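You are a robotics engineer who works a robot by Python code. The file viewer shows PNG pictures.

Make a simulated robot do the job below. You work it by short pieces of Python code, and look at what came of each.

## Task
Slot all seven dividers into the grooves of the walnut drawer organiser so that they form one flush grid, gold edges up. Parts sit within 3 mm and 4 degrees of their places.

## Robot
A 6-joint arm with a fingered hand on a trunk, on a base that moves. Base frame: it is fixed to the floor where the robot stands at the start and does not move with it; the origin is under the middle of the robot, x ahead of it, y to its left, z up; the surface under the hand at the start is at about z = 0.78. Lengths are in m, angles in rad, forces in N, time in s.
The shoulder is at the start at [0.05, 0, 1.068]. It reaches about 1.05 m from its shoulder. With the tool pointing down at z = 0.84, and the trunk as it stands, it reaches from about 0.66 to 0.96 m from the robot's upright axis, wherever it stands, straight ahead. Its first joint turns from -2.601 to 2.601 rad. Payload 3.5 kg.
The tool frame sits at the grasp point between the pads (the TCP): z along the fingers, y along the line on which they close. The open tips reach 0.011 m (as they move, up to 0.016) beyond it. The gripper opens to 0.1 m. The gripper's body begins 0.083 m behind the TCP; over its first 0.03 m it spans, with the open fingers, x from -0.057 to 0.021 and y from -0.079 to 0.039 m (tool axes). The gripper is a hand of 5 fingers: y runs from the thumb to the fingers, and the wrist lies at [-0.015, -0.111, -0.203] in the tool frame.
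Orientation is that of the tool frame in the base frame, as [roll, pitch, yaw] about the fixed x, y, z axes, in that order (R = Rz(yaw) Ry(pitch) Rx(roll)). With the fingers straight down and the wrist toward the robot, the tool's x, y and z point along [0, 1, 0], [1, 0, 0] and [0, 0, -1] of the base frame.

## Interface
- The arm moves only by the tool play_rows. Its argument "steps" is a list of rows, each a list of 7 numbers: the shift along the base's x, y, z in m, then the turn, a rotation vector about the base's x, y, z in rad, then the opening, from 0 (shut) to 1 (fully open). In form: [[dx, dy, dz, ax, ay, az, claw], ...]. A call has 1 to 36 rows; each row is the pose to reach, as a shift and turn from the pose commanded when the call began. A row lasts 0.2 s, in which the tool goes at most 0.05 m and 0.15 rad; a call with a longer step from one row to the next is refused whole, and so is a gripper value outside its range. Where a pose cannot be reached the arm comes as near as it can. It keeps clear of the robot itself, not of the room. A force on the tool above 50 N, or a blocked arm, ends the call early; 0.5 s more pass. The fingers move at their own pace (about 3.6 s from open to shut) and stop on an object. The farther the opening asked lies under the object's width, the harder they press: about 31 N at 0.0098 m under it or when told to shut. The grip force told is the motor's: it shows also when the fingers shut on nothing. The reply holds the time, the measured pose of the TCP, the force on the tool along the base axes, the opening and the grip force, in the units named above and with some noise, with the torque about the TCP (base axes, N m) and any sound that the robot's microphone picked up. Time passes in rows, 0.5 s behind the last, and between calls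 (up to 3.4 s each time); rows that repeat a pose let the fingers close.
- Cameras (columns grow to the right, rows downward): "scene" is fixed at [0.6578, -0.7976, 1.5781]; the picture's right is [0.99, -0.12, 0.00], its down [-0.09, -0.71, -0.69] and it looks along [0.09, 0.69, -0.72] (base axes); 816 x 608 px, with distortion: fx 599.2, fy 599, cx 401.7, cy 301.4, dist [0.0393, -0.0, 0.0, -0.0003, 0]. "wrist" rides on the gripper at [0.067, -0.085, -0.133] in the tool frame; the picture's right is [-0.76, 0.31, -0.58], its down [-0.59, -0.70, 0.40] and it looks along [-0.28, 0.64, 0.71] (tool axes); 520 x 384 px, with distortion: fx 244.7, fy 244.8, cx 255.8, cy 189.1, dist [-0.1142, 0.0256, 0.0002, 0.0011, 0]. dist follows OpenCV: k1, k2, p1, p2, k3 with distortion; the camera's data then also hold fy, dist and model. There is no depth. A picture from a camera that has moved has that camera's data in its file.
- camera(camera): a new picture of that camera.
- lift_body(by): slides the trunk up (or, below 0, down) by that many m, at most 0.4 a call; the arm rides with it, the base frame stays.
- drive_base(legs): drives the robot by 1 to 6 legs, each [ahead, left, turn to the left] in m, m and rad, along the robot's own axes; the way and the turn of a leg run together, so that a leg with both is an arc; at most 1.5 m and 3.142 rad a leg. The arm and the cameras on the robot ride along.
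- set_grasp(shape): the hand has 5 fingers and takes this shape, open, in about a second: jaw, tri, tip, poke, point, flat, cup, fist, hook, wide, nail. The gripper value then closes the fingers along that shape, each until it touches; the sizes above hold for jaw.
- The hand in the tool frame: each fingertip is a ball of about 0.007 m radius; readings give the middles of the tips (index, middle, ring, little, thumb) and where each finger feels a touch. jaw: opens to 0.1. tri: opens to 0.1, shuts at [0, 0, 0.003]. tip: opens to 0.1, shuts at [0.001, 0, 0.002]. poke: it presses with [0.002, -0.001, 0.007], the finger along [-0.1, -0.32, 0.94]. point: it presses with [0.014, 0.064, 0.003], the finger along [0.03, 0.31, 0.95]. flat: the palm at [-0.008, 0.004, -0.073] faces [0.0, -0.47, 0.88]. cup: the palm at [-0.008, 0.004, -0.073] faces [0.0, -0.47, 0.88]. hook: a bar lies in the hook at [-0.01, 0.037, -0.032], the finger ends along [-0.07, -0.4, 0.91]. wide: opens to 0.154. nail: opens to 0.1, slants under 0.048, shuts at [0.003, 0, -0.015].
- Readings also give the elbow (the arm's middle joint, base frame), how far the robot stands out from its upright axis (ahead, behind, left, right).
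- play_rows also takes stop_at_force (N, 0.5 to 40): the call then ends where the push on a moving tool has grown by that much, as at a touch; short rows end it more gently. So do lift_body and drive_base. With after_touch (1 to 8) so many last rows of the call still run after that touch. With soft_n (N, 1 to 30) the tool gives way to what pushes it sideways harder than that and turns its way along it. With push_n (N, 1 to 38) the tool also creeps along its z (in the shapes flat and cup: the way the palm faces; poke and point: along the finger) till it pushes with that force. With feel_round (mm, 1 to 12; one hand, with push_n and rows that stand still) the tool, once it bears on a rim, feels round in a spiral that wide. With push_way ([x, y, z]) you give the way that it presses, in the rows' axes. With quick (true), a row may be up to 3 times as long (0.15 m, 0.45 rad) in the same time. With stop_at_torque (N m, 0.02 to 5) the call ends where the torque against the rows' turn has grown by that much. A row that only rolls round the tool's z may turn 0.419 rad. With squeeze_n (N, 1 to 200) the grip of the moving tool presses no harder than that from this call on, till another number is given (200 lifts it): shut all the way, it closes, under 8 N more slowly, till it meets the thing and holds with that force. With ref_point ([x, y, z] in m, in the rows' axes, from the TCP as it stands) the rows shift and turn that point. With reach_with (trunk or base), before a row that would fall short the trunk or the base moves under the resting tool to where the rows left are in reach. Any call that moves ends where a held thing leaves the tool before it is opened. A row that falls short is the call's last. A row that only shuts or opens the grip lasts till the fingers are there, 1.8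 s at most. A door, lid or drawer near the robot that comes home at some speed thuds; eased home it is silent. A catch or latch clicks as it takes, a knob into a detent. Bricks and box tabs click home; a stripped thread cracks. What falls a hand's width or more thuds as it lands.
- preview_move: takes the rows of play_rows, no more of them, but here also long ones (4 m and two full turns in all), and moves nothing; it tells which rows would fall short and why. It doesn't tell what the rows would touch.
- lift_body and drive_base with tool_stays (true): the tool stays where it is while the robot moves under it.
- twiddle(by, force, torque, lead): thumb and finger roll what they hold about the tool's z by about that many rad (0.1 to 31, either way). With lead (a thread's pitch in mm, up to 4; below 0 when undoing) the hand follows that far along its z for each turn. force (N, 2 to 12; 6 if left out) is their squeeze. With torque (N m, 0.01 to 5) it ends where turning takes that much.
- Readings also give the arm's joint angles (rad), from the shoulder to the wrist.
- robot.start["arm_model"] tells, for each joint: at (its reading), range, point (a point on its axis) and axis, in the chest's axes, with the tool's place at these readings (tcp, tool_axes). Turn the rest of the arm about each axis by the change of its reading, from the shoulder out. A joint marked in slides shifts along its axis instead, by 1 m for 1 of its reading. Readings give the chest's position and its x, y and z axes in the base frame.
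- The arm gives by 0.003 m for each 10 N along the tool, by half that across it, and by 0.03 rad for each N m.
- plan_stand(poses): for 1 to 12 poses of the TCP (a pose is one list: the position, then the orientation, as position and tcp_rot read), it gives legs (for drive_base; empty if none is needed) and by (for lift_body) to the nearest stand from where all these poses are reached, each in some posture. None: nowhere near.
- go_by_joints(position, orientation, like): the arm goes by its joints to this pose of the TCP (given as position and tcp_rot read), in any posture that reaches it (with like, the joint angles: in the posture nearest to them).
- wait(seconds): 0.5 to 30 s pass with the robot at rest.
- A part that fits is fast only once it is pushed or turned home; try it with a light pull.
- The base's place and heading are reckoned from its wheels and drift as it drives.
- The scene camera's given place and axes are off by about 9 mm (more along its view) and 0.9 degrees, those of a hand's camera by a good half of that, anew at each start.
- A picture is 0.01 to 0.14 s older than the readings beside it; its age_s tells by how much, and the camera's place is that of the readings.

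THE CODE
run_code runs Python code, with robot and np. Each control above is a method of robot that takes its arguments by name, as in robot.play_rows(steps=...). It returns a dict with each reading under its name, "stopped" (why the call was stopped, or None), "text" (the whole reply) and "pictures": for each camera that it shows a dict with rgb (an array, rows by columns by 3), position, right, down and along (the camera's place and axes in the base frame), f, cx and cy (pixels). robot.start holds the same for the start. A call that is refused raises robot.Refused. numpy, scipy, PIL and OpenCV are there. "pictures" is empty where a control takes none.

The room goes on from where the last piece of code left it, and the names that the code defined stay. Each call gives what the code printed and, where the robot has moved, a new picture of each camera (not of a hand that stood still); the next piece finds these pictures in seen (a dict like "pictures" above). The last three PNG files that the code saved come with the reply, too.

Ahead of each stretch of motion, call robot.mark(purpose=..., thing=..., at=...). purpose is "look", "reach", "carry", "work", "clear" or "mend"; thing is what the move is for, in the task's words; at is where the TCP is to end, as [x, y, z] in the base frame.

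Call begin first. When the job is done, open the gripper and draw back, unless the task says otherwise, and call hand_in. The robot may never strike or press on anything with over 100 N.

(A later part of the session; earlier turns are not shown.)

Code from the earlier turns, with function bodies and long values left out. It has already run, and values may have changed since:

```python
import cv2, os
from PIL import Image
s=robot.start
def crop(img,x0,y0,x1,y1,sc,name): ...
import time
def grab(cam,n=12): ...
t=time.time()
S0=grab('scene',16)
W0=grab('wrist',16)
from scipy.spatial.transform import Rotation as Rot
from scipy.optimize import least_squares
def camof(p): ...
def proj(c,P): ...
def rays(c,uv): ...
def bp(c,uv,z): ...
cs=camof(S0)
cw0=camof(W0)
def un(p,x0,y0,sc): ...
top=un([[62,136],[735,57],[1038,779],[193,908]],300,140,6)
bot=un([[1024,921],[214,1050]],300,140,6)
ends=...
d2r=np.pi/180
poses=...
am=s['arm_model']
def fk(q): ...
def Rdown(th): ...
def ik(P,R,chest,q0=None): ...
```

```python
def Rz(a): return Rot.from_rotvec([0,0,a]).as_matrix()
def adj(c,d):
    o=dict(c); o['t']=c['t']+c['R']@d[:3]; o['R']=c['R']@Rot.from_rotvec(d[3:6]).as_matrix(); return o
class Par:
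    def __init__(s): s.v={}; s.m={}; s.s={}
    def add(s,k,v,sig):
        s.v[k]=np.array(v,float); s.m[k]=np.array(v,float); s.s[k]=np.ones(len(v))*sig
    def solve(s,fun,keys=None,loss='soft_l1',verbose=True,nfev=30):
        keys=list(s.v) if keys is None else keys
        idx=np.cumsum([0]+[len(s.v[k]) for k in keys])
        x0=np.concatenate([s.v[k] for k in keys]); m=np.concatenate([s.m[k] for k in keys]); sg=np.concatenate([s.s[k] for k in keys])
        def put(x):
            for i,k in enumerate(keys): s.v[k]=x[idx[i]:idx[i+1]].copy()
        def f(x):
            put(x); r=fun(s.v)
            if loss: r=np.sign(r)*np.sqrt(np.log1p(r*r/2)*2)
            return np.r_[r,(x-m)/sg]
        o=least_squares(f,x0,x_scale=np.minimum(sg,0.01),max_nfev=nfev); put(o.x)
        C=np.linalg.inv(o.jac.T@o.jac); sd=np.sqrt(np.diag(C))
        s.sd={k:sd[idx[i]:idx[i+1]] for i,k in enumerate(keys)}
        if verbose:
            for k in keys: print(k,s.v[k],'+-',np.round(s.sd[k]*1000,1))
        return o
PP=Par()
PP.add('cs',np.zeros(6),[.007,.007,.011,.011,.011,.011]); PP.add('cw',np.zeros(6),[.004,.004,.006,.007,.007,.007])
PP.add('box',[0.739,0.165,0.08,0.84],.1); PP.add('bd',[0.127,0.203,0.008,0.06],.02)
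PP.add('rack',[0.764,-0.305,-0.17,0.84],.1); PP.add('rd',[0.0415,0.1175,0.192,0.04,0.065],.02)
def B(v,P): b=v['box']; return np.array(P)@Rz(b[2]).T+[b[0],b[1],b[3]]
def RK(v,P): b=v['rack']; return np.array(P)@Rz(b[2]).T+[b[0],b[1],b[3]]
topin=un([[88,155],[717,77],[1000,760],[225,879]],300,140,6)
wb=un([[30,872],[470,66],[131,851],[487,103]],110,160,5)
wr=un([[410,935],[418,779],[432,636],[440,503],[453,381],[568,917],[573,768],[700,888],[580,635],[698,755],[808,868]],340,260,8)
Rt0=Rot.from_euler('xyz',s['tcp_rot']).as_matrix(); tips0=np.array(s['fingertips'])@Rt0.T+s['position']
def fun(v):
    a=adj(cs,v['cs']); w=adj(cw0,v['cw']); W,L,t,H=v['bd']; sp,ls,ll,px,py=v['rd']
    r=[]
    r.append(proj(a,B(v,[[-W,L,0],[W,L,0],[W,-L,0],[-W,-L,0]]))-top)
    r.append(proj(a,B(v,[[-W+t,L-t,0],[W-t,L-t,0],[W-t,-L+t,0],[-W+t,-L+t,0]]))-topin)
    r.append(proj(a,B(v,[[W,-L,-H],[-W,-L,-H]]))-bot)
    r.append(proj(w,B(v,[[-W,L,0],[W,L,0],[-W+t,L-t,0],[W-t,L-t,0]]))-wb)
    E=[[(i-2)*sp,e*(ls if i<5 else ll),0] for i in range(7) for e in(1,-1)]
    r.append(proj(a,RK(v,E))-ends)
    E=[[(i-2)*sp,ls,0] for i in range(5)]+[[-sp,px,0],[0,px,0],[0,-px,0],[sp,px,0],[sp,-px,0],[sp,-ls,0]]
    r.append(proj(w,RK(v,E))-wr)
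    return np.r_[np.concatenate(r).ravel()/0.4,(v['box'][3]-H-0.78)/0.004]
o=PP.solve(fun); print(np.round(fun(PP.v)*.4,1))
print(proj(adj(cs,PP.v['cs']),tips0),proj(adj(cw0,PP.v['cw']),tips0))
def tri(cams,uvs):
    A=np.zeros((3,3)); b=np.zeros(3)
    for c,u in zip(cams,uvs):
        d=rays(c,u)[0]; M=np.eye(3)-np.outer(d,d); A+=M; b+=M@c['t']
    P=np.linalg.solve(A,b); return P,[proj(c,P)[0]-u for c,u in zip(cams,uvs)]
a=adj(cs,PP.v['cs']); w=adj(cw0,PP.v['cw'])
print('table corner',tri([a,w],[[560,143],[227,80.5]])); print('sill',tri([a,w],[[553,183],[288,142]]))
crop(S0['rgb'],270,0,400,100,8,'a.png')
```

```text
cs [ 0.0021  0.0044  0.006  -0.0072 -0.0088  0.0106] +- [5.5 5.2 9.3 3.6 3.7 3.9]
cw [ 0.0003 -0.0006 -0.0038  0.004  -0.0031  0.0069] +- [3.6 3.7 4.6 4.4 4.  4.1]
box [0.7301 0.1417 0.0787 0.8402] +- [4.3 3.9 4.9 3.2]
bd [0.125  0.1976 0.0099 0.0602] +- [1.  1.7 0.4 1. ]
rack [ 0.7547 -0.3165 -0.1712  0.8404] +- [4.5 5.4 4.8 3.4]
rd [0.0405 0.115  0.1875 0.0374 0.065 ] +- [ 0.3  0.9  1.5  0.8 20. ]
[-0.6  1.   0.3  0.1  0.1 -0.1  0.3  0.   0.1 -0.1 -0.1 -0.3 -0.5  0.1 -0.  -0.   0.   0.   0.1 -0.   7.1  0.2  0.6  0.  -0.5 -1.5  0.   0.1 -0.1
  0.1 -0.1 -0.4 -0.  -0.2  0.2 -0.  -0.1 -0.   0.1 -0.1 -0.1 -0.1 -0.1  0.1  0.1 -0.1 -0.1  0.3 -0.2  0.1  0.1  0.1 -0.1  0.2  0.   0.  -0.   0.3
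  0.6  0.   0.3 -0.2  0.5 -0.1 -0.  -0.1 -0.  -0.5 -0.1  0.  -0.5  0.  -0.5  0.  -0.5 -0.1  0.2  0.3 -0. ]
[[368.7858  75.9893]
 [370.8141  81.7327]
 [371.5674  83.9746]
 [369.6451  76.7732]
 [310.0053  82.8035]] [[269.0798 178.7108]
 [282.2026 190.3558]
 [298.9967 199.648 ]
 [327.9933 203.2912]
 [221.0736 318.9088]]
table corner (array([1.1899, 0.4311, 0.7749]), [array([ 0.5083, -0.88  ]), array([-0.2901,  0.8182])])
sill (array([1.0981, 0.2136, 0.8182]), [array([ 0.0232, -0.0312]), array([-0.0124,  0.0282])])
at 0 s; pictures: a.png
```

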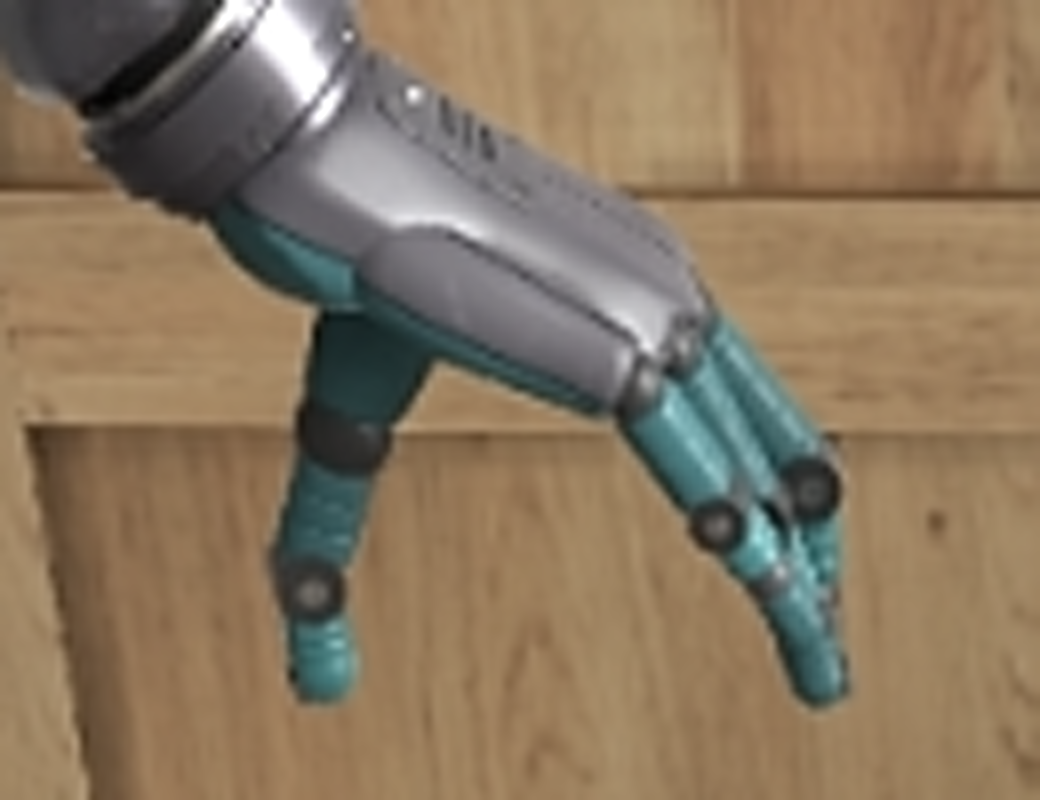

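```python
robot.mark(purpose="reach",thing="first short divider (slots up)",at=[0.715,-0.305,0.83])
r=robot.drive_base(legs=[[0.055,0,0]]); print(r['text'])
r=robot.set_grasp(shape='tri'); print(r['text'])
VIEWS=[]
def snap(r,tag,n=6):
    V=dict(tag=tag,r={k:v for k,v in r.items() if k!='pictures'},S=grab('scene',n),W=grab('wrist',n)); VIEWS.append(V); return V
VIEWS.append(dict(tag='start',r={k:v for k,v in s.items() if k!='pictures'},S=S0,W=W0))
V=snap(r,'driven')
for V in VIEWS:
    c=camof(V['W']); Rt=Rot.from_euler('xyz',V['r']['tcp_rot']).as_matrix()
    print(Rt.T@(c['t']-V['r']['position']),Rot.from_matrix(Rt.T@c['R']).as_rotvec())
```

```text
time_s: 1.3
position: [0.7301, 0.3132, 1.0294]
tcp_rot: [3.14, 0.002, 1.571]
ft_force: [0.5, -0.2, -0.4]
torque: [0.0, 0.01, 0.04]
finger_gap: 0.1
gripper_force: 0.1
shape: jaw
fingertips: [[0.0061, 0.0548, 0.0005], [-0.0112, 0.057, 0.0037], [-0.0282, 0.0571, -0.0002], [-0.0428, 0.0533, -0.0215], [0.0003, -0.0585, 0.0032]]
joint angles: [-0.525, 1.843, 0.0, 0.136, -0.321, -1.279, 0.529]
elbow: [0.5374, 0.2488, 1.2038]
trunk travel left (down, up): [-0.563, 0.147]
robot x, y, heading: [0.0545, -0.0004, 0.003]
stands out: [0.745, 0.332, 0.398, 0.31]
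chest position: [0.0555, 0.0008, 1.0667]
chest axes: [[1.0, -0.0003, 0.0004], [0.0003, 1.0, -0.0013], [-0.0004, 0.0013, 1.0]]
time_s: 2.2
position: [0.7293, 0.3128, 1.0285]
tcp_rot: [3.14, 0.002, 1.571]
ft_force: [0.1, -1.5, -0.7]
torque: [-0.01, -0.02, -0.03]
finger_gap: 0.0998
gripper_force: 0.0
shape: tri
fingertips: [[0.0082, 0.0558, 0.0003], [-0.0085, 0.0567, 0.0043], [-0.0238, -0.016, -0.0349], [-0.0356, -0.0143, -0.0415], [0.0003, -0.0585, 0.0032]]
joint angles: [-0.525, 1.843, 0.0, 0.136, -0.321, -1.279, 0.529]
elbow: [0.5374, 0.2488, 1.2038]
trunk travel left (down, up): [-0.563, 0.147]
robot x, y, heading: [0.0542, -0.0004, 0.003]
stands out: [0.744, 0.332, 0.398, 0.31]
chest position: [0.055, 0.0018, 1.067]
chest axes: [[1.0, -0.0002, 0.0007], [0.0002, 1.0, -0.0013], [-0.0007, 0.0013, 1.0]]
[ 0.0659 -0.0861 -0.1334] [-0.6579  0.7975  2.4227]
[ 0.0667 -0.0857 -0.1354] [-0.6552  0.7947  2.4235]
at 2 s; pictures: scene, wrist
```

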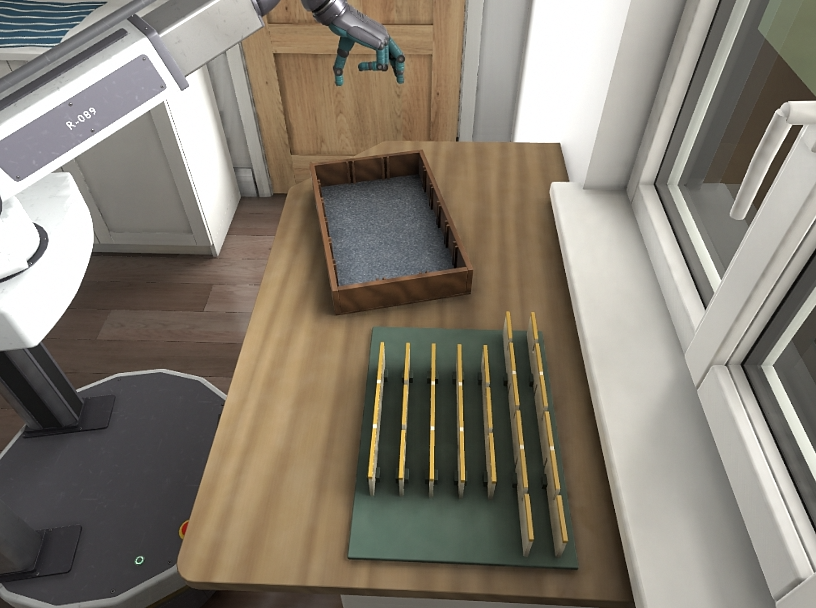

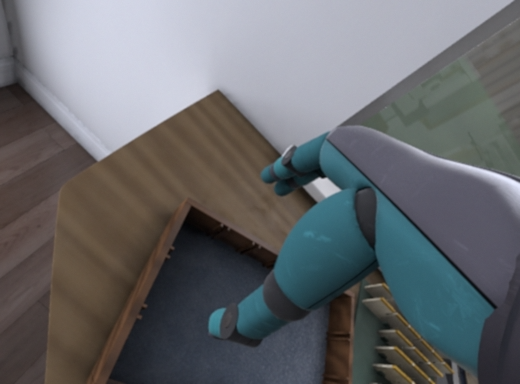

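```python
from scipy.spatial.transform import Slerp
CMD=dict(p=np.array([0.7297,0.3130,1.0295]),R=Rot.from_euler('xyz',[np.pi,0.001,np.pi/2]).as_matrix(),g=1.0)
LOG=[]
def Rof(r): return Rot.from_euler('xyz',r['tcp_rot']).as_matrix()
def play(poses,show=True,**kw):
    rows=[list(map(float,np.r_[p-CMD['p'],Rot.from_matrix(R@CMD['R'].T).as_rotvec(),g])) for p,R,g in poses]
    r=robot.play_rows(steps=rows,**kw)
    if r['stopped'] is None:
        CMD['p']=np.array(poses[-1][0],float); CMD['R']=poses[-1][1]; CMD['g']=poses[-1][2]
    else:
        CMD['p']=np.array(r['position']); CMD['R']=Rof(r); print('STOPPED',r['stopped'])
    e=np.r_[np.array(r['position'])-CMD['p'],Rot.from_matrix(Rof(r)@CMD['R'].T).as_rotvec()]
    r['cmd']=(CMD['p'].copy(),CMD['R'].copy()); LOG.append({k:v for k,v in r.items() if k!='pictures'})
    if show:
        skip=('elbow','trunk','robot x','stands','chest','shape','joint')
        print(' | '.join(l for l in r['text'].split('\n') if not l.startswith(skip))); print('   meas-cmd',np.round(e*1000,1))
    return r
def path(ctrl,R1,g1=None,step=0.045,rstep=0.13,rwin=(0,1),gwin=(0,1),nmin=2,ease=0.6,rad=0.03):
    # polyline with rounded corners, eased in and out
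    pts=[CMD['p']]+[np.array(c,float) for c in ctrl]; dense=[pts[0]]
    for i in range(1,len(pts)-1):
        a,b,c=pts[i-1],pts[i],pts[i+1]; la=np.linalg.norm(b-a); lc=np.linalg.norm(c-b)
        ra=min(rad if la<0.12 else 3*rad,la*(0.5 if i>1 else 1)); rc=min(rad if lc<0.12 else 3*rad,lc*(0.5 if i<len(pts)-2 else 1))
        A=b+(a-b)/la*ra; C=b+(c-b)/lc*rc
        for t in np.linspace(0,1,15): dense.append((1-t)**2*A+2*t*(1-t)*b+t*t*C)
    dense.append(pts[-1]); dense=np.array(dense); L=np.r_[0,np.cumsum(np.linalg.norm(np.diff(dense,axis=0),axis=1)+1e-9)]
    rv=Rot.from_matrix(R1@CMD['R'].T).as_rotvec(); g0=CMD['g']; g1=g0 if g1 is None else g1
    for n in range(nmin,37):
        t=np.arange(n+1)/n; u=t-ease*np.sin(2*np.pi*t)/(2*np.pi)
        P=np.stack([np.interp(u*L[-1],L,dense[:,k]) for k in range(3)],1)
        w=np.clip((u-rwin[0])/(rwin[1]-rwin[0]),0,1); gw=np.clip((u-gwin[0])/(gwin[1]-gwin[0]),0,1)
        if np.linalg.norm(np.diff(P,axis=0),axis=1).max()<=step and np.diff(w).max()*np.linalg.norm(rv)<=rstep: break
    return [(P[i],Rot.from_rotvec(rv*w[i]).as_matrix()@CMD['R'],g0+(g1-g0)*gw[i]) for i in range(1,n+1)]
v=PP.v; g=RK(v,[-v['rd'][0],0,0]); thr=np.pi/2+v['rack'][2]; print(g,thr)
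r=play(path([[0.723,0.03,0.965]],Rdown((thr+np.pi/2)/2),0.55,gwin=(0,0.5),ease=0.4)); snap(r,'way1')
r=play(path([[g[0],g[1],0.885]],Rdown(thr),0.30,gwin=(0,0.5),ease=0.4)); snap(r,'over2')
crop(VIEWS[-2]['W']['rgb'],0,0,520,384,2,'a.png');crop(VIEWS[-1]['W']['rgb'],0,0,520,384,2,'b.png')
crop(VIEWS[-2]['S']['rgb'],280,100,500,330,4,'c.png')
```

```text
[ 0.7148 -0.3096  0.8404] 1.3996300630369904
time_s: 5.2 | position: [0.7249, 0.0279, 0.9654] | tcp_rot: [3.136, -0.002, 1.49] | ft_force: [0.1, -0.8, -0.1] | torque: [0.01, 0.0, -0.01] | finger_gap: 0.0567 | gripper_force: 0.0 | fingertips: [[0.0095, 0.035, 0.0035], [-0.0089, 0.0346, 0.0039], [-0.0247, -0.016, -0.0411], [-0.0336, -0.0156, -0.0492], [-0.0004, -0.0349, 0.0031]]
   meas-cmd [ 1.9 -2.1  0.4  1.5 -5.7  4.8]
time_s: 7.9 | position: [0.7146, -0.3108, 0.8853] | tcp_rot: [3.139, -0.004, 1.404] | ft_force: [-0.1, 0.8, -0.4] | torque: [0.0, 0.05, -0.02] | finger_gap: 0.0275 | gripper_force: 0.1 | fingertips: [[0.0082, 0.0226, 0.0034], [-0.0095, 0.0226, 0.0045], [-0.0246, -0.017, -0.0408], [-0.0328, -0.0144, -0.0487], [0.0001, -0.0231, 0.0032]]
   meas-cmd [-0.2 -1.2  0.3  3.5 -3.2  4.4]
at 8 s; pictures: scene, wrist, a.png, b.png, c.png
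```

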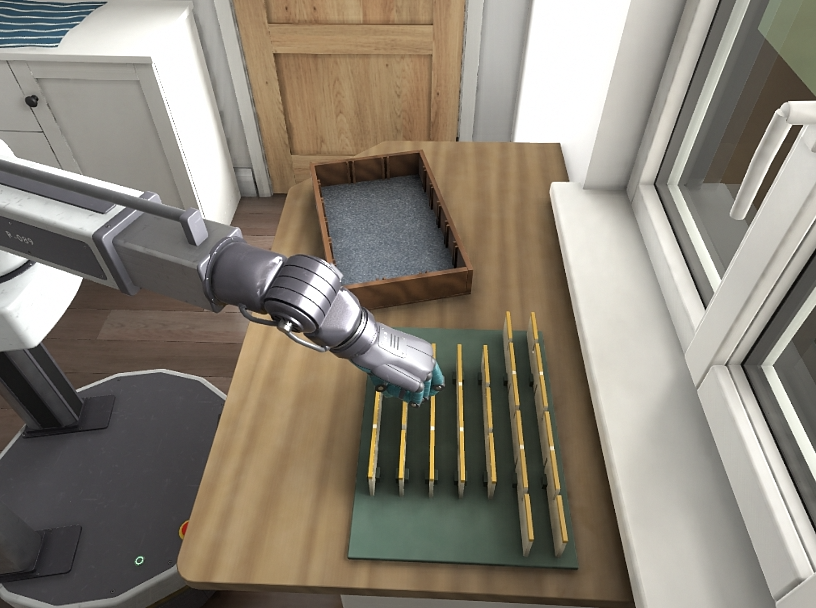

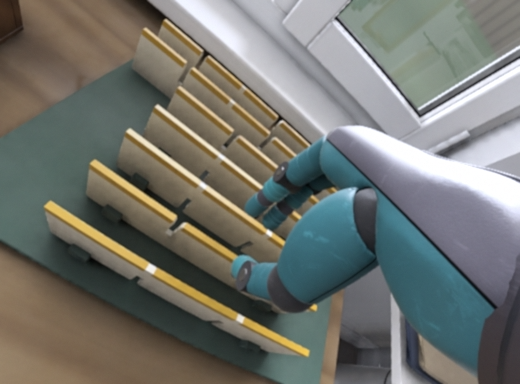

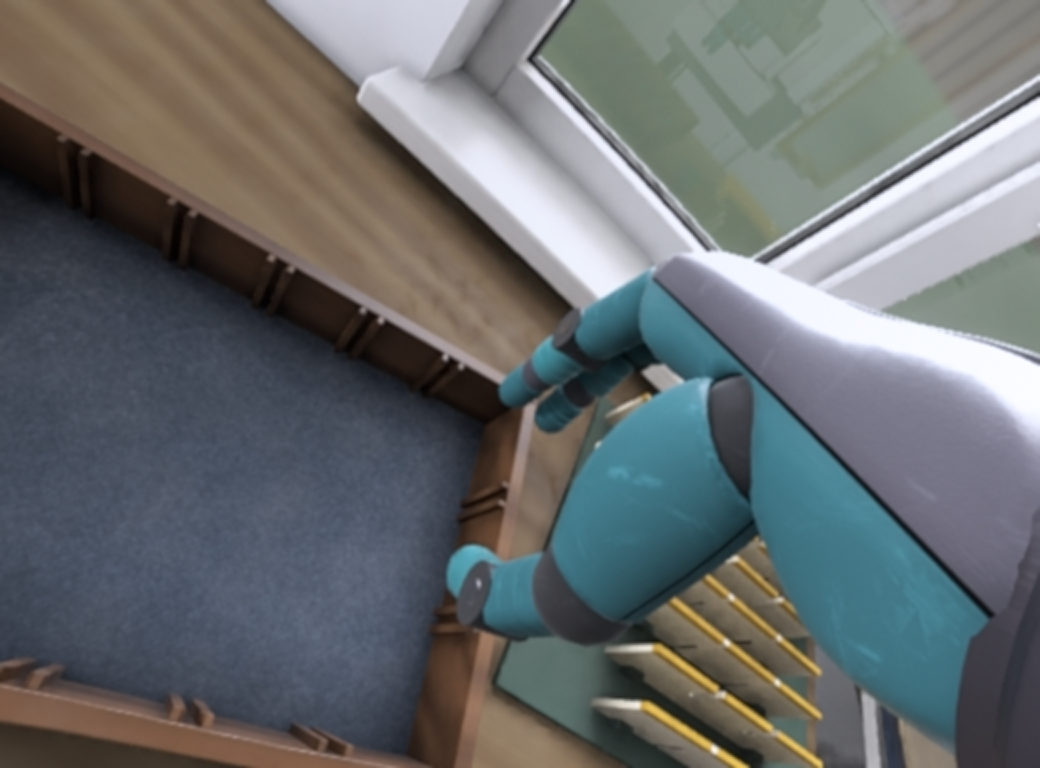

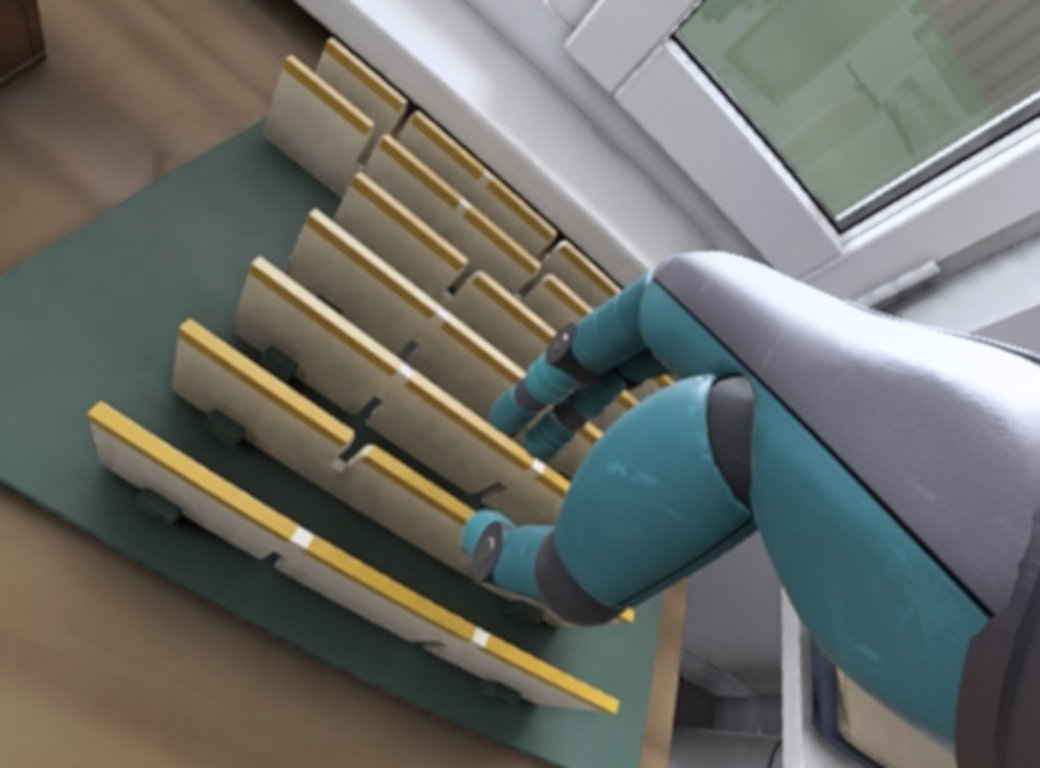

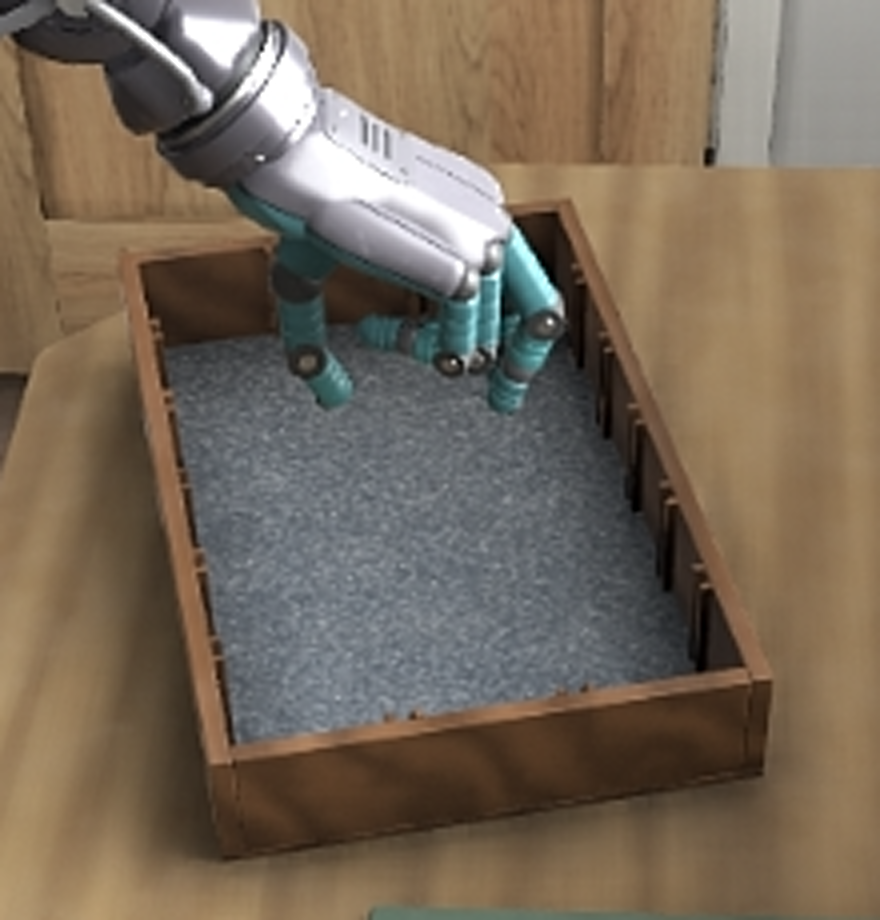

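```python
def crop2(img,x0,y0,x1,y1,sc,gam=1.0):
    c=(np.clip(img[y0:y1,x0:x1].astype(np.float32)/255,0,1)**gam*255)
    return np.clip(cv2.resize(c,None,fx=sc,fy=sc,interpolation=cv2.INTER_CUBIC),0,255).astype(np.uint8)
def save(a,n): Image.fromarray(a).save(n)
w1=VIEWS[2]['W']['f32']; w2=VIEWS[3]['W']['f32']
save(crop2(w2,30,100,270,310,5),'a.png')
save(np.vstack([crop2(w1,10,55,170,165,7,0.6),crop2(w1,0,320,160,384,7,0.7)]),'b.png')
save(crop2(w2,110,5,310,185,6),'c.png')
```

```text
at 8 s; pictures: a.png, b.png, c.png
```

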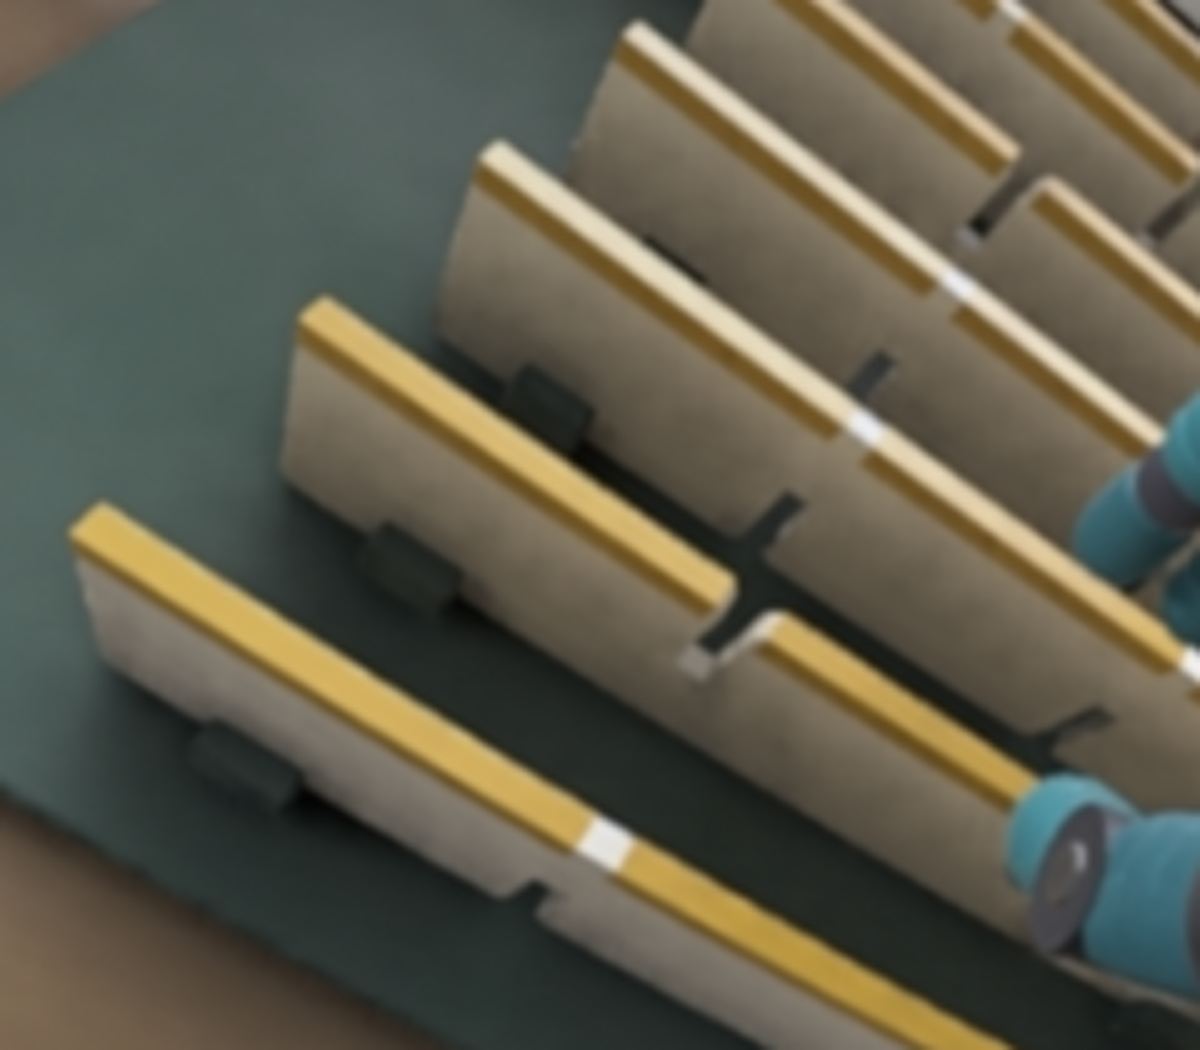

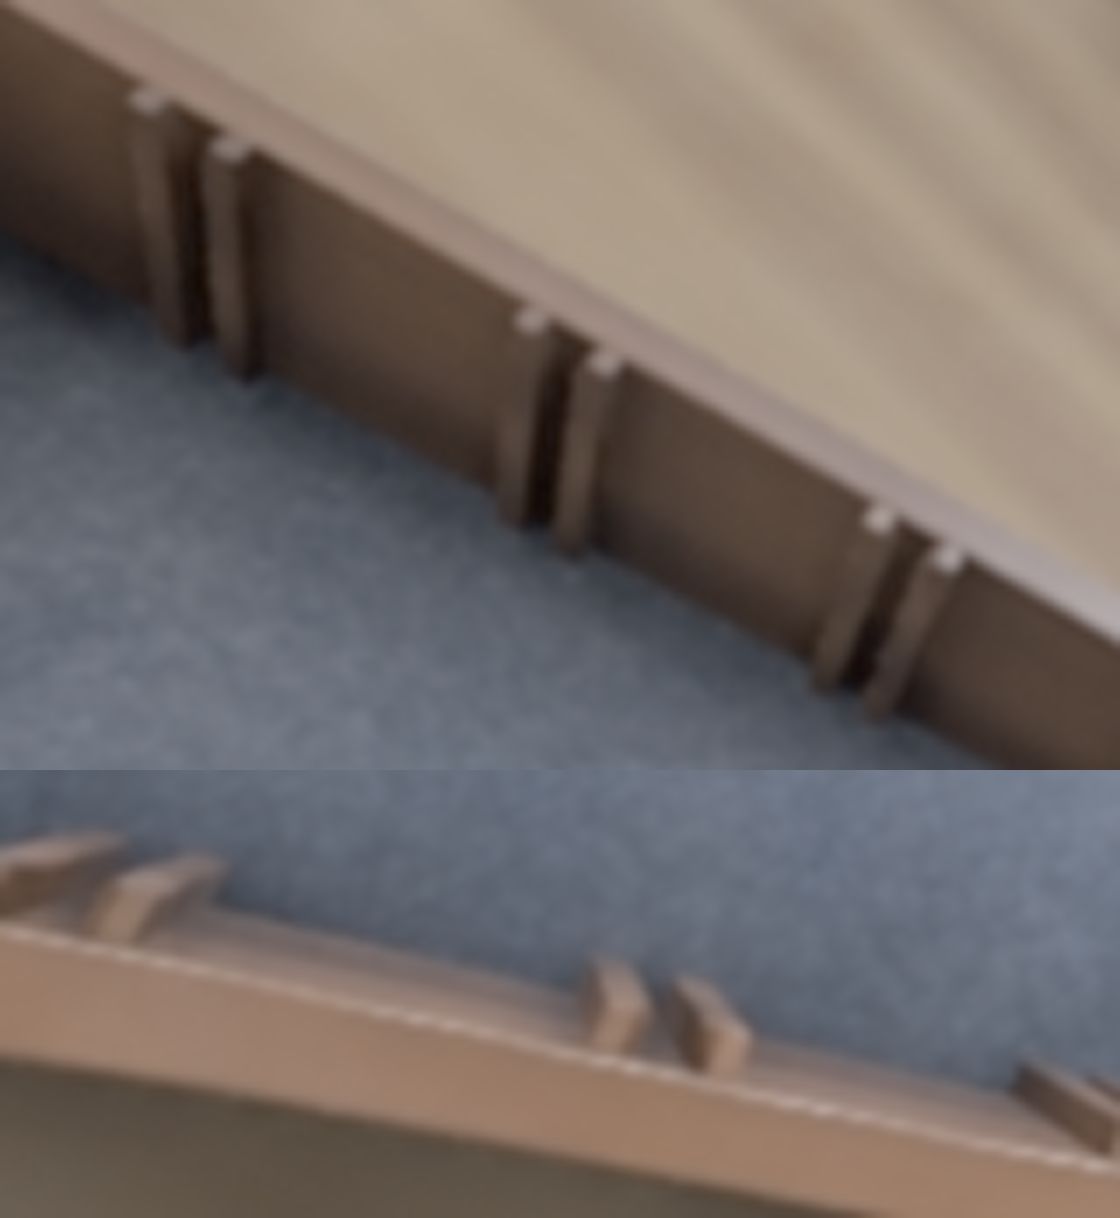

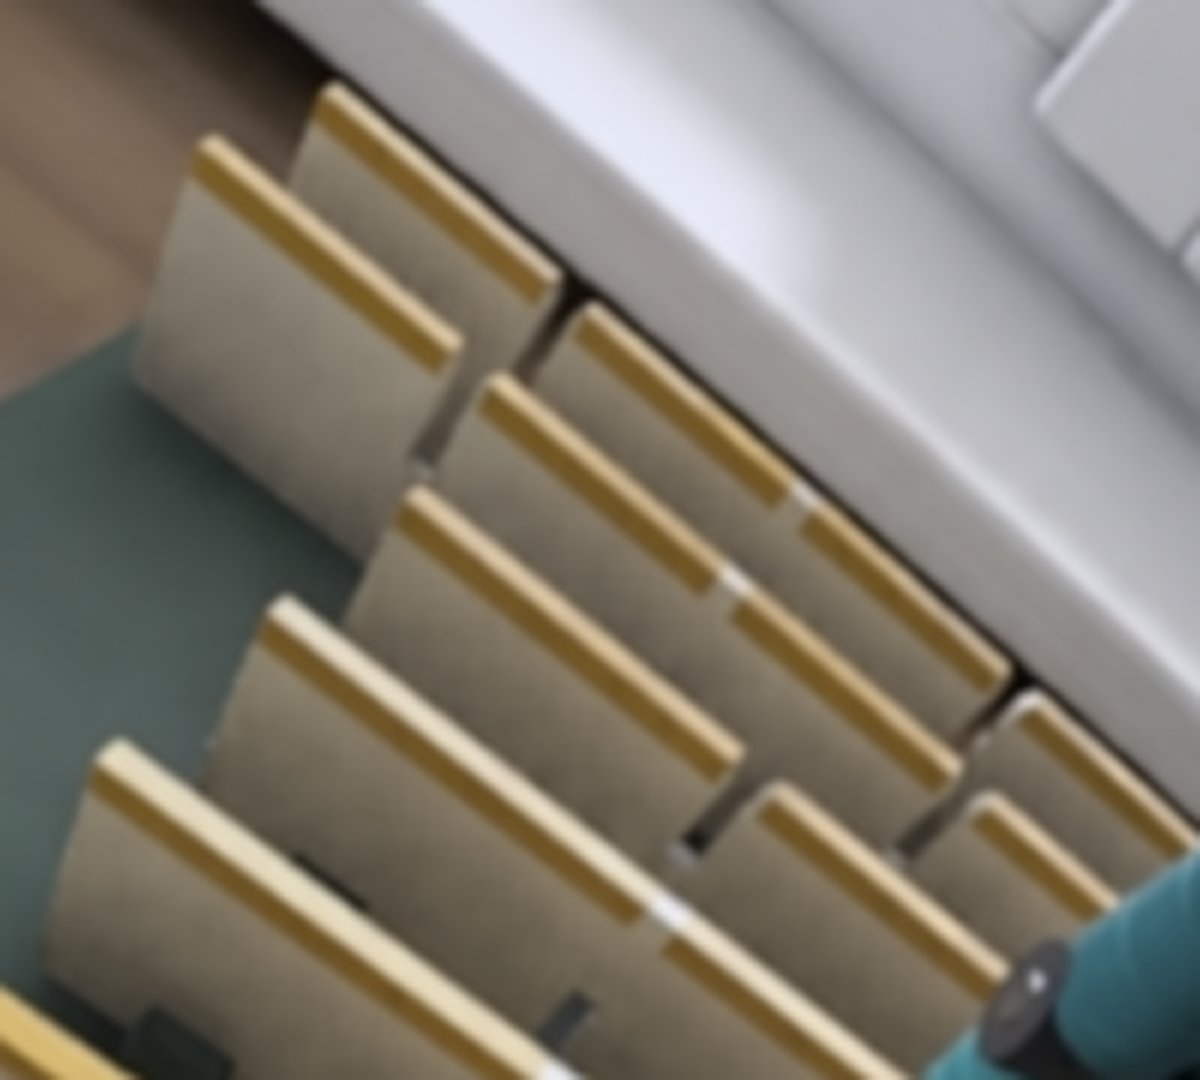

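```python
from scipy.ndimage import map_coordinates, gaussian_filter1d
old={k:x.copy() for k,x in PP.v.items()}
Q=Par()
Q.add('cs',np.zeros(6),[.007,.007,.011,.011,.011,.011]); Q.add('cw',np.zeros(6),[.004,.004,.006,.007,.007,.007])
Q.v['cs']=old['cs']; Q.v['cw']=old['cw']
Q.add('bd',[0.1155,0.188,0.010,0.060,0.052],.005)      # half inner x,y, wall, outer height, inner depth
Q.add('gd',[0.0380,0.0625,0.0052,0.004,0.006],.003)    # groove x, pitch y, mouth half, rib width, rib depth
Q.add('dd',[0.115,0.1875,0.003,0.052,0.006,0.0037],.004) # half short, half long, half thick, height, gold depth, slot half
Q.add('box',[*old['box'][:2],old['box'][3],0,0,old['box'][2]],[.02,.02,.02,1e-4,1e-4,.05])
for i in range(7):
    c=RK(old,[(i-2)*old['rd'][0],0,0]); Q.add('r%d'%i,[*c,0,0,thr],[.02,.02,.02,.005,3e-4,.03])
def T6(x): return Rot.from_euler('xyz',x[3:6]).as_matrix(),x[:3]
KIND=['D','U','D','D','U','L','L']
def geom(kind,v):
    E=[];Bx=[]
    px,py,m,rw,rd=v['gd']
    if kind=='box':
        W,L,t,H,Hi=v['bd']
        for sx in(1,-1):
            E+=[[[sx*(W+t),-L,0],[sx*(W+t),L,0]],[[sx*(W+t),-L,-H],[sx*(W+t),L,-H]],[[-W,sx*(L+t),0],[W,sx*(L+t),0]],[[-W,sx*(L+t),-H],[W,sx*(L+t),-H]]]
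            ys=[-L-.008]+[k*py for k in range(-2,3)]+[L+.008]; xs=[-W-.008,-px,px,W+.008]
            for z in(0,-Hi):
                for a,b in zip(ys[:-1],ys[1:]): E.append([[sx*W,a+.012,z],[sx*W,b-.012,z]])
                for a,b in zip(xs[:-1],xs[1:]): E.append([[a+.012,sx*L,z],[b-.012,sx*L,z]])
            Bx+=[[[sx*W,-L-t,-H],[sx*(W+t),L+t,0]],[[-W-t,sx*L,-H],[W+t,sx*(L+t),0]]]
            for e in(1,-1):
                for y in ys[1:-1]:
                    a,b=y+e*m,y+e*(m+rw)
                    E+=[[[sx*W,a,0],[sx*(W-rd),a,0]],[[sx*W,b,0],[sx*(W-rd),b,0]],[[sx*(W-rd),a,0],[sx*(W-rd),b,0]]]
                    Bx.append([[sx*(W+.002),a,-Hi],[sx*(W-rd),b,0]])
                for x in xs[1:-1]:
                    a,b=x+e*m,x+e*(m+rw)
                    E+=[[[a,sx*L,0],[a,sx*(L-rd),0]],[[b,sx*L,0],[b,sx*(L-rd),0]],[[a,sx*(L-rd),0],[b,sx*(L-rd),0]]]
                    Bx.append([[a,sx*(L+.002),-Hi],[b,sx*(L-rd),0]])
    else:
        ls,ll,h,H,gz,sw=v['dd']; l=ll if kind=='L' else ls
        sl=[(k*py,k%2==0) for k in range(-2,3)] if kind=='L' else [(-px,kind=='U'),(px,kind=='U')]
        xs=[-l-sw]+[x for x,_ in sl]+[l+sw]
        for a,b in zip(xs[:-1],xs[1:]):
            Bx.append([[a+sw,-h,-H],[b-sw,h,0]])
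            for y in(h,-h):
                for z in(0,-gz,-H): E.append([[a+sw+.004,y,z],[b-sw-.004,y,z]])
        for e in(1,-1):
            E.append([[e*l,-h,0],[e*l,h,0]])
            for y in(h,-h): E.append([[e*l,y,-.001],[e*l,y,-H+.012]])
        for x,up in sl:
            Bx.append([[x-sw-.002,-h,-H if up else -H/2],[x+sw+.002,h,-H/2 if up else 0]])
            for e in(1,-1):
                w=sw+(v['ch'][0] if up else 0); E.append([[x+e*w,-h,0],[x+e*w,h,0]])
                for y in(h,-h): E.append([[x+e*sw,y,-H/2+(.003 if up else -.003)],[x+e*sw,y,-.009 if up else -H+.009]])
    Bx=np.array(Bx); return np.array(E),np.stack([Bx.min(1),Bx.max(1)],1)
Q.add('ch',[0.0015],.002)
def objT(o,v,cam):
    R,t=T6(v[o[1]]); return R,t
def handmask_w(img):
    hsv=cv2.cvtColor(img,cv2.COLOR_RGB2HSV).astype(int)
    m=((hsv[...,0]>84)&(hsv[...,0]<104)&(hsv[...,1]>105)&(hsv[...,2]>30)).astype(np.uint8); m[:,:195]=0; m[:120]=0
    m=cv2.morphologyEx(m,cv2.MORPH_OPEN,np.ones((3,3)))
    cv2.fillPoly(m,[np.array([[322,135],[345,122],[400,135],[520,172],[520,384],[470,384],[400,325],[376,270],[300,315],[275,270],[330,190]])],1)
    m=cv2.morphologyEx(m,cv2.MORPH_CLOSE,cv2.getStructuringElement(cv2.MORPH_ELLIPSE,(31,31)))
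    return cv2.dilate(m,cv2.getStructuringElement(cv2.MORPH_ELLIPSE,(15,15)))
def handmask_s(c,r):
    m=np.zeros((608,816),np.uint8); R=Rof(r); p=np.array(r['position']); ft=np.array(r['fingertips'])
    wrist=np.array([-.015,-.111,-.203]); caps=[(wrist,[-.015,-.06,-.13],.05),([-.015,-.06,-.13],[-.015,.0,-.085],.042),(ft[4],[0,-.04,-.02],.012),([0,-.04,-.02],[0,-.04,-.08],.016),(wrist,R.T@(np.array(r['elbow'])-p),.055),(R.T@(np.array(r['elbow'])-p),R.T@(np.array([.1,0,1.07])-p),.07)]
    for k in range(4):
        kn=[ft[k][0],max(ft[k][1]+.02,.03),-.04]; caps+=[(ft[k],kn,.011),(kn,[ft[k][0],.02,-.08],.013)]
    for a,b,rad in caps:
        for t in np.linspace(0,1,15):
            P=R@(np.array(a)*(1-t)+np.array(b)*t)+p; u=proj(c,P)[0]; z=(P-c['t'])@c['R'][:,2]
            cv2.circle(m,(int(u[0]),int(u[1])),int(rad*600/z+2),1,-1)
    return m
IM={}
def addim(V,cam,objs):
    name=V['tag']+cam; p=V[cam]; I=dict(name=name,cam=cam,c0=camof(p),img=p['f32'],objs=objs,V=V)
    if cam=='W':
        if 'n'+name not in Q.v: Q.add('n'+name,np.zeros(6),[.0007]*3+[.002]*3 if V['tag']!='start' else [.0015]*3+[.003]*3)
        I['mask']=handmask_w(p['rgb'])
    else: I['mask']=handmask_s(adj(I['c0'],Q.v['cs']),V['r'])
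    IM[name]=I; return I
def camI(I,v): return adj(adj(I['c0'],v['n'+I['name']]),v['cw']) if I['cam']=='W' else adj(I['c0'],v['cs'])
def visible(c,P,I,v):
    ok=np.ones(len(P),bool)
    for o in I['objs']:
        R,t=T6(v[o[1]]); _,Bx=geom(o[0],v); O=(c['t']-t)@R; D=(P-t)@R-O; D[np.abs(D)<1e-9]=1e-9
        for lo,hi in Bx:
            a=(lo+.00005-O)/D; b=(hi-.00005-O)/D; tn=np.minimum(a,b).max(1); tf=np.maximum(a,b).min(1)
            ok&=~((tn<tf)&(tn<1)&(tf>0))
    return ok
def samples(I,v,sp=3.0,usemask=True):
    c=camI(I,v); out=[]
    for oi,o in enumerate(I['objs']):
        R,t=T6(v[o[1]]); E,_=geom(o[0],v); E=E@R.T+t
        for ei,(a,b) in enumerate(E):
            X=(np.array([a,b])-c['t'])@c['R']
            if X[:,2].max()<0.03: continue
            u=proj(c,[a,b]); n=int(np.clip(np.linalg.norm(u[0]-u[1])/sp,1,400/sp))
            for tt in (np.arange(n)+.5)/n: out.append([oi,ei,tt,*(a+(b-a)*tt),*((b-a)/np.linalg.norm(b-a))])
    A=np.array(out); P=A[:,3:6]; X=(P-c['t'])@c['R']; u=proj(c,P); d=proj(c,P+A[:,6:9]*1e-4)-u; d/=np.linalg.norm(d,axis=1)[:,None]
    h,w=I['mask'].shape
    ok=(X[:,2]>.03)&(u[:,0]>4)&(u[:,0]<w-5)&(u[:,1]>4)&(u[:,1]<h-5)
    ok[ok]&=visible(c,P[ok],I,v)
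    if usemask: ok[ok]&=I['mask'][u[ok,1].round().astype(int),u[ok,0].round().astype(int)]==0
    return A[ok],u[ok],d[ok]
from scipy.spatial import cKDTree
def measure(I,v,rng=2.5,thr_=3.0):
    A,u,d=samples(I,v); n=np.c_[-d[:,1],d[:,0]]
    A2,u2,d2=samples(I,v,0.8,False); tr=cKDTree(u2); ok=np.ones(len(A),bool); lo=np.full(len(A),-rng); hi=np.full(len(A),rng)
    for i,js in enumerate(tr.query_ball_point(u,2*rng+1)):
        js=np.array(js,int); js=js[((A2[js,0]!=A[i,0])|(A2[js,1]!=A[i,1]))]
        js=js[(np.abs((u2[js]-u[i])@d[i])<0.6)]
        if len(js):
            o=(u2[js]-u[i])@n[i]
            if np.abs(o).min()<2.2: ok[i]=False
            if (o>0).any(): hi[i]=min(rng,o[o>0].min()*.5)
            if (o<0).any(): lo[i]=max(-rng,o[o<0].max()*.5)
    ss=np.arange(-rng-2,rng+2.01,.1); prof=0
    for off in(-.8,0,.8):
        G=u[:,None]+n[:,None]*ss[None,:,None]+d[:,None]*off
        prof=prof+np.stack([map_coordinates(I['img'][...,k],[G[...,1],G[...,0]],order=3,mode='nearest') for k in range(3)],-1)/3
    g=np.linalg.norm(gaussian_filter1d(prof,4,axis=1,order=1),axis=2)*10
    pk=np.zeros_like(g,bool); pk[:,1:-1]=(g[:,1:-1]>g[:,:-2])&(g[:,1:-1]>=g[:,2:]); pk&=(ss[None]>=lo[:,None])&(ss[None]<=hi[:,None])
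    sc_=np.where(pk,g,0); j=sc_.argmax(1); gm=sc_.max(1); ok&=gm>thr_
    ok&=np.array([len(I['objs'][int(k)])<3 for k in A[:,0]])
    I['m']=dict(A=A[ok],u=(u+n*ss[j][:,None])[ok],n=n[ok],w=np.clip(gm[ok]/15,0.3,1))
def resid(I,v,cache):
    m=I['m']; A=m['A']; P=np.zeros((len(A),3))
    for oi,o in enumerate(I['objs']):
        k=A[:,0]==oi
        if not k.any(): continue
        if o[0] not in cache: cache[o[0]]=geom(o[0],v)[0]
        E=cache[o[0]][A[k,1].astype(int)]; R,t=T6(v[o[1]]); P[k]=(E[:,0]+(E[:,1]-E[:,0])*A[k,2:3])@R.T+t
    return ((proj(camI(I,v),P)-m['u'])*m['n']).sum(1)
def fit(ims,keys=None,rngs=(3,2,1.5),extra=None,verbose=True,sig=0.35):
    for it,rng in enumerate(rngs):
        for I in ims: measure(I,Q.v,rng)
        def f(v):
            ca={}; r=[resid(I,v,ca)*I['m']['w']/sig for I in ims]
            if extra: r.append(extra(v))
            return np.concatenate(r)
        Q.solve(f,keys,verbose=verbose and it==len(rngs)-1,nfev=12)
    print([(I['name'],len(I['m']['A']),round(float(np.median(np.abs(resid(I,Q.v,{})))),2)) for I in ims])
def overlay(I,box=None,sc=2,gam=0.8,meas=False):
    h,w=I['mask'].shape; x0,y0,x1,y1=box or (0,0,w,h); im=crop2(I['img'],x0,y0,x1,y1,sc,gam).copy()
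    A,u,d=samples(I,Q.v,max(1.0,4/sc))
    for p in (u-[x0,y0]+.5)*sc-.5: cv2.circle(im,(int(round(p[0])),int(round(p[1]))),1 if sc>3 else 0,(255,0,0),-1)
    if meas:
        for p in (I['m']['u']-[x0,y0]+.5)*sc-.5: cv2.circle(im,(int(round(p[0])),int(round(p[1]))),1,(0,255,0),-1)
    return im
ALL=[('box','box')]+[(KIND[i],'r%d'%i) for i in range(7)]
addim(VIEWS[0],'S',ALL)
for V in VIEWS: addim(V,'W',ALL)
# coarse start from hand-picked points
w2p=np.r_[un([[88,518],[311,307],[490,150],[630,29],[604,846],[864,428],[956,285]],30,100,5),un([[410,491],[206,142],[329,87],[733,580],[803,494]],110,5,6),un([[481,637],[616,706],[539,467]],0,0,2)]
w1p=np.r_[un([[189,124],[568,341],[913,537]],10,55,7),un([[669,270]],0,320,7)]
def Wd(k,v,P): R,t=T6(v[k]); return np.array(P)@R.T+t
def fun2(v):
    a=camI(IM['startS'],v); w=camI(IM['startW'],v); W,L,t,H,Hi=v['bd']; ls,ll=v['dd'][:2]; px,py=v['gd'][:2]; D=lambda i,x:Wd('r%d'%i,v,[x,0,0])
    r=[proj(a,Wd('box',v,[[-W,L,0],[W,L,0],[W,-L,0],[-W,-L,0]]))-topin, proj(w,Wd('box',v,[[-W-t,L+t,0],[W+t,L+t,0],[-W,L,0],[W,L,0]]))-wb,
       proj(a,[D(i,e*(ls if i<5 else ll)) for i in range(7) for e in(1,-1)])-ends,
       proj(w,[D(i,ls) for i in range(5)]+[D(1,px),D(2,px),D(2,-px),D(3,px),D(3,-px),D(3,-ls)])-wr,
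       proj(camI(IM['over2W'],v),[D(0,ls),D(1,ls),D(2,ls),D(3,ls),D(0,px),D(2,px),D(3,px),D(4,ls),D(5,ll),D(6,ll),D(5,py),D(6,py),D(0,-px),D(0,-ls),D(2,-px)])-w2p,
       proj(camI(IM['way1W'],v),Wd('box',v,[[W-.003,2*py,0],[W-.003,py,0],[W-.003,0,0],[-W+.003,0,0]]))-w1p]
    return np.r_[np.concatenate(r).ravel()/0.5,[(v['r%d'%i][2]-v['r0'][2])/.0002 for i in range(1,7)]]
Q.solve(fun2,loss=None,verbose=False); Q.solve(fun2); print(np.round(fun2(Q.v)*.5,1))
save(overlay(IM['way1W']),'a.png'); save(overlay(IM['over2W']),'b.png'); save(overlay(IM['startW'],(100,160,480,384),3),'c.png')
```

```text
cs [-0.002   0.0001  0.0117 -0.0089 -0.0043  0.0088] +- [4.2 4.7 5.2 4.1 3.5 3.4]
cw [ 0.0012 -0.0002  0.002  -0.      0.0006  0.0041] +- [3.3 3.2 4.  2.9 3.4 2.9]
bd [0.1145 0.1854 0.0094 0.06   0.052 ] +- [0.6 0.9 0.8 5.  5. ]
gd [0.0386 0.0626 0.0052 0.004  0.006 ] +- [0.3 0.4 3.  3.  3. ]
dd [0.1141 0.1863 0.003  0.052  0.006  0.0037] +- [0.6 0.9 4.  4.  4.  4. ]
box [ 0.7315  0.1405  0.8421 -0.      0.      0.0803] +- [3.8 3.5 4.2 0.1 0.1 3.4]
r0 [ 0.6755 -0.3008  0.8438  0.     -0.      1.3987] +- [3.5 3.4 3.9 5.  0.3 3.7]
r1 [ 0.7149 -0.3074  0.8438 -0.      0.      1.396 ] +- [3.5 3.4 3.9 5.  0.3 4.5]
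r2 [ 0.7546 -0.3145  0.8439 -0.      0.      1.3971] +- [3.6 3.5 3.9 5.  0.3 4.2]
r3 [ 0.7943 -0.3213  0.8438  0.      0.      1.3987] +- [3.6 3.5 3.9 5.  0.3 4.3]
r4 [ 0.834  -0.3277  0.8438  0.      0.      1.3988] +- [3.7 3.6 3.9 5.  0.3 4.7]
r5 [ 0.8737 -0.3345  0.8438 -0.      0.      1.3975] +- [3.8 3.6 3.9 5.  0.3 3.7]
r6 [ 0.9134 -0.3413  0.8438  0.     -0.      1.3977] +- [4.  3.7 3.9 5.  0.3 3.8]
ch [0.0015] +- [2.]
nstartW [ 0.0005 -0.0006 -0.0011  0.0009  0.0001  0.0018] +- [1.2 1.3 1.3 2.5 2.4 2.1]
ndrivenW [-0. -0. -0.  0.  0.  0.] +- [0.7 0.7 0.7 2.  2.  2. ]
nway1W [-0.0001  0.0001 -0.     -0.0003 -0.0002 -0.0002] +- [0.7 0.6 0.7 1.9 1.8 1.9]
nover2W [ 0.     -0.      0.0003 -0.0001  0.0003 -0.0003] +- [0.7 0.7 0.7 1.8 1.9 1.8]
[ -0.    0.1  -0.    0.1  -0.1   0.1   0.4  -0.1   7.7   1.4   0.7  -0.   -0.4  -0.2   0.   -0.2  -0.2   0.1   0.   -0.3   0.   -0.3  -0.1  -0.
  -0.    0.1   0.1   0.1  -0.1   0.    0.1   0.2  -0.   -0.2  -0.    0.2  -0.1  -0.    0.    0.1   0.    0.    0.   -0.2   0.2   0.5   0.7   0.1
   0.5  -0.1   0.7  -0.1   0.   -0.2  -0.3  -0.7  -0.3  -0.2  -0.2   0.4  -0.8  -0.3  -0.3   0.2   0.    0.2  -0.1   0.1   0.    0.2  -0.    0.1
  -0.1   0.1   0.2  -0.8   0.1  -0.1  -0.   -0.2  -0.1   0.1  -0.   -0.3   0.    0.1   0.1   0.1   0.1   0.   -0.2  -0.    0.2   0.2  -0.3  -0.
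  -0.    0.   -0.1  -0.1   0.1   0.2 -85.8 -23.2  -0.    0.1   0.1   0.   -0.1   0. ]
at 8 s; pictures: a.png, b.png, c.png
```

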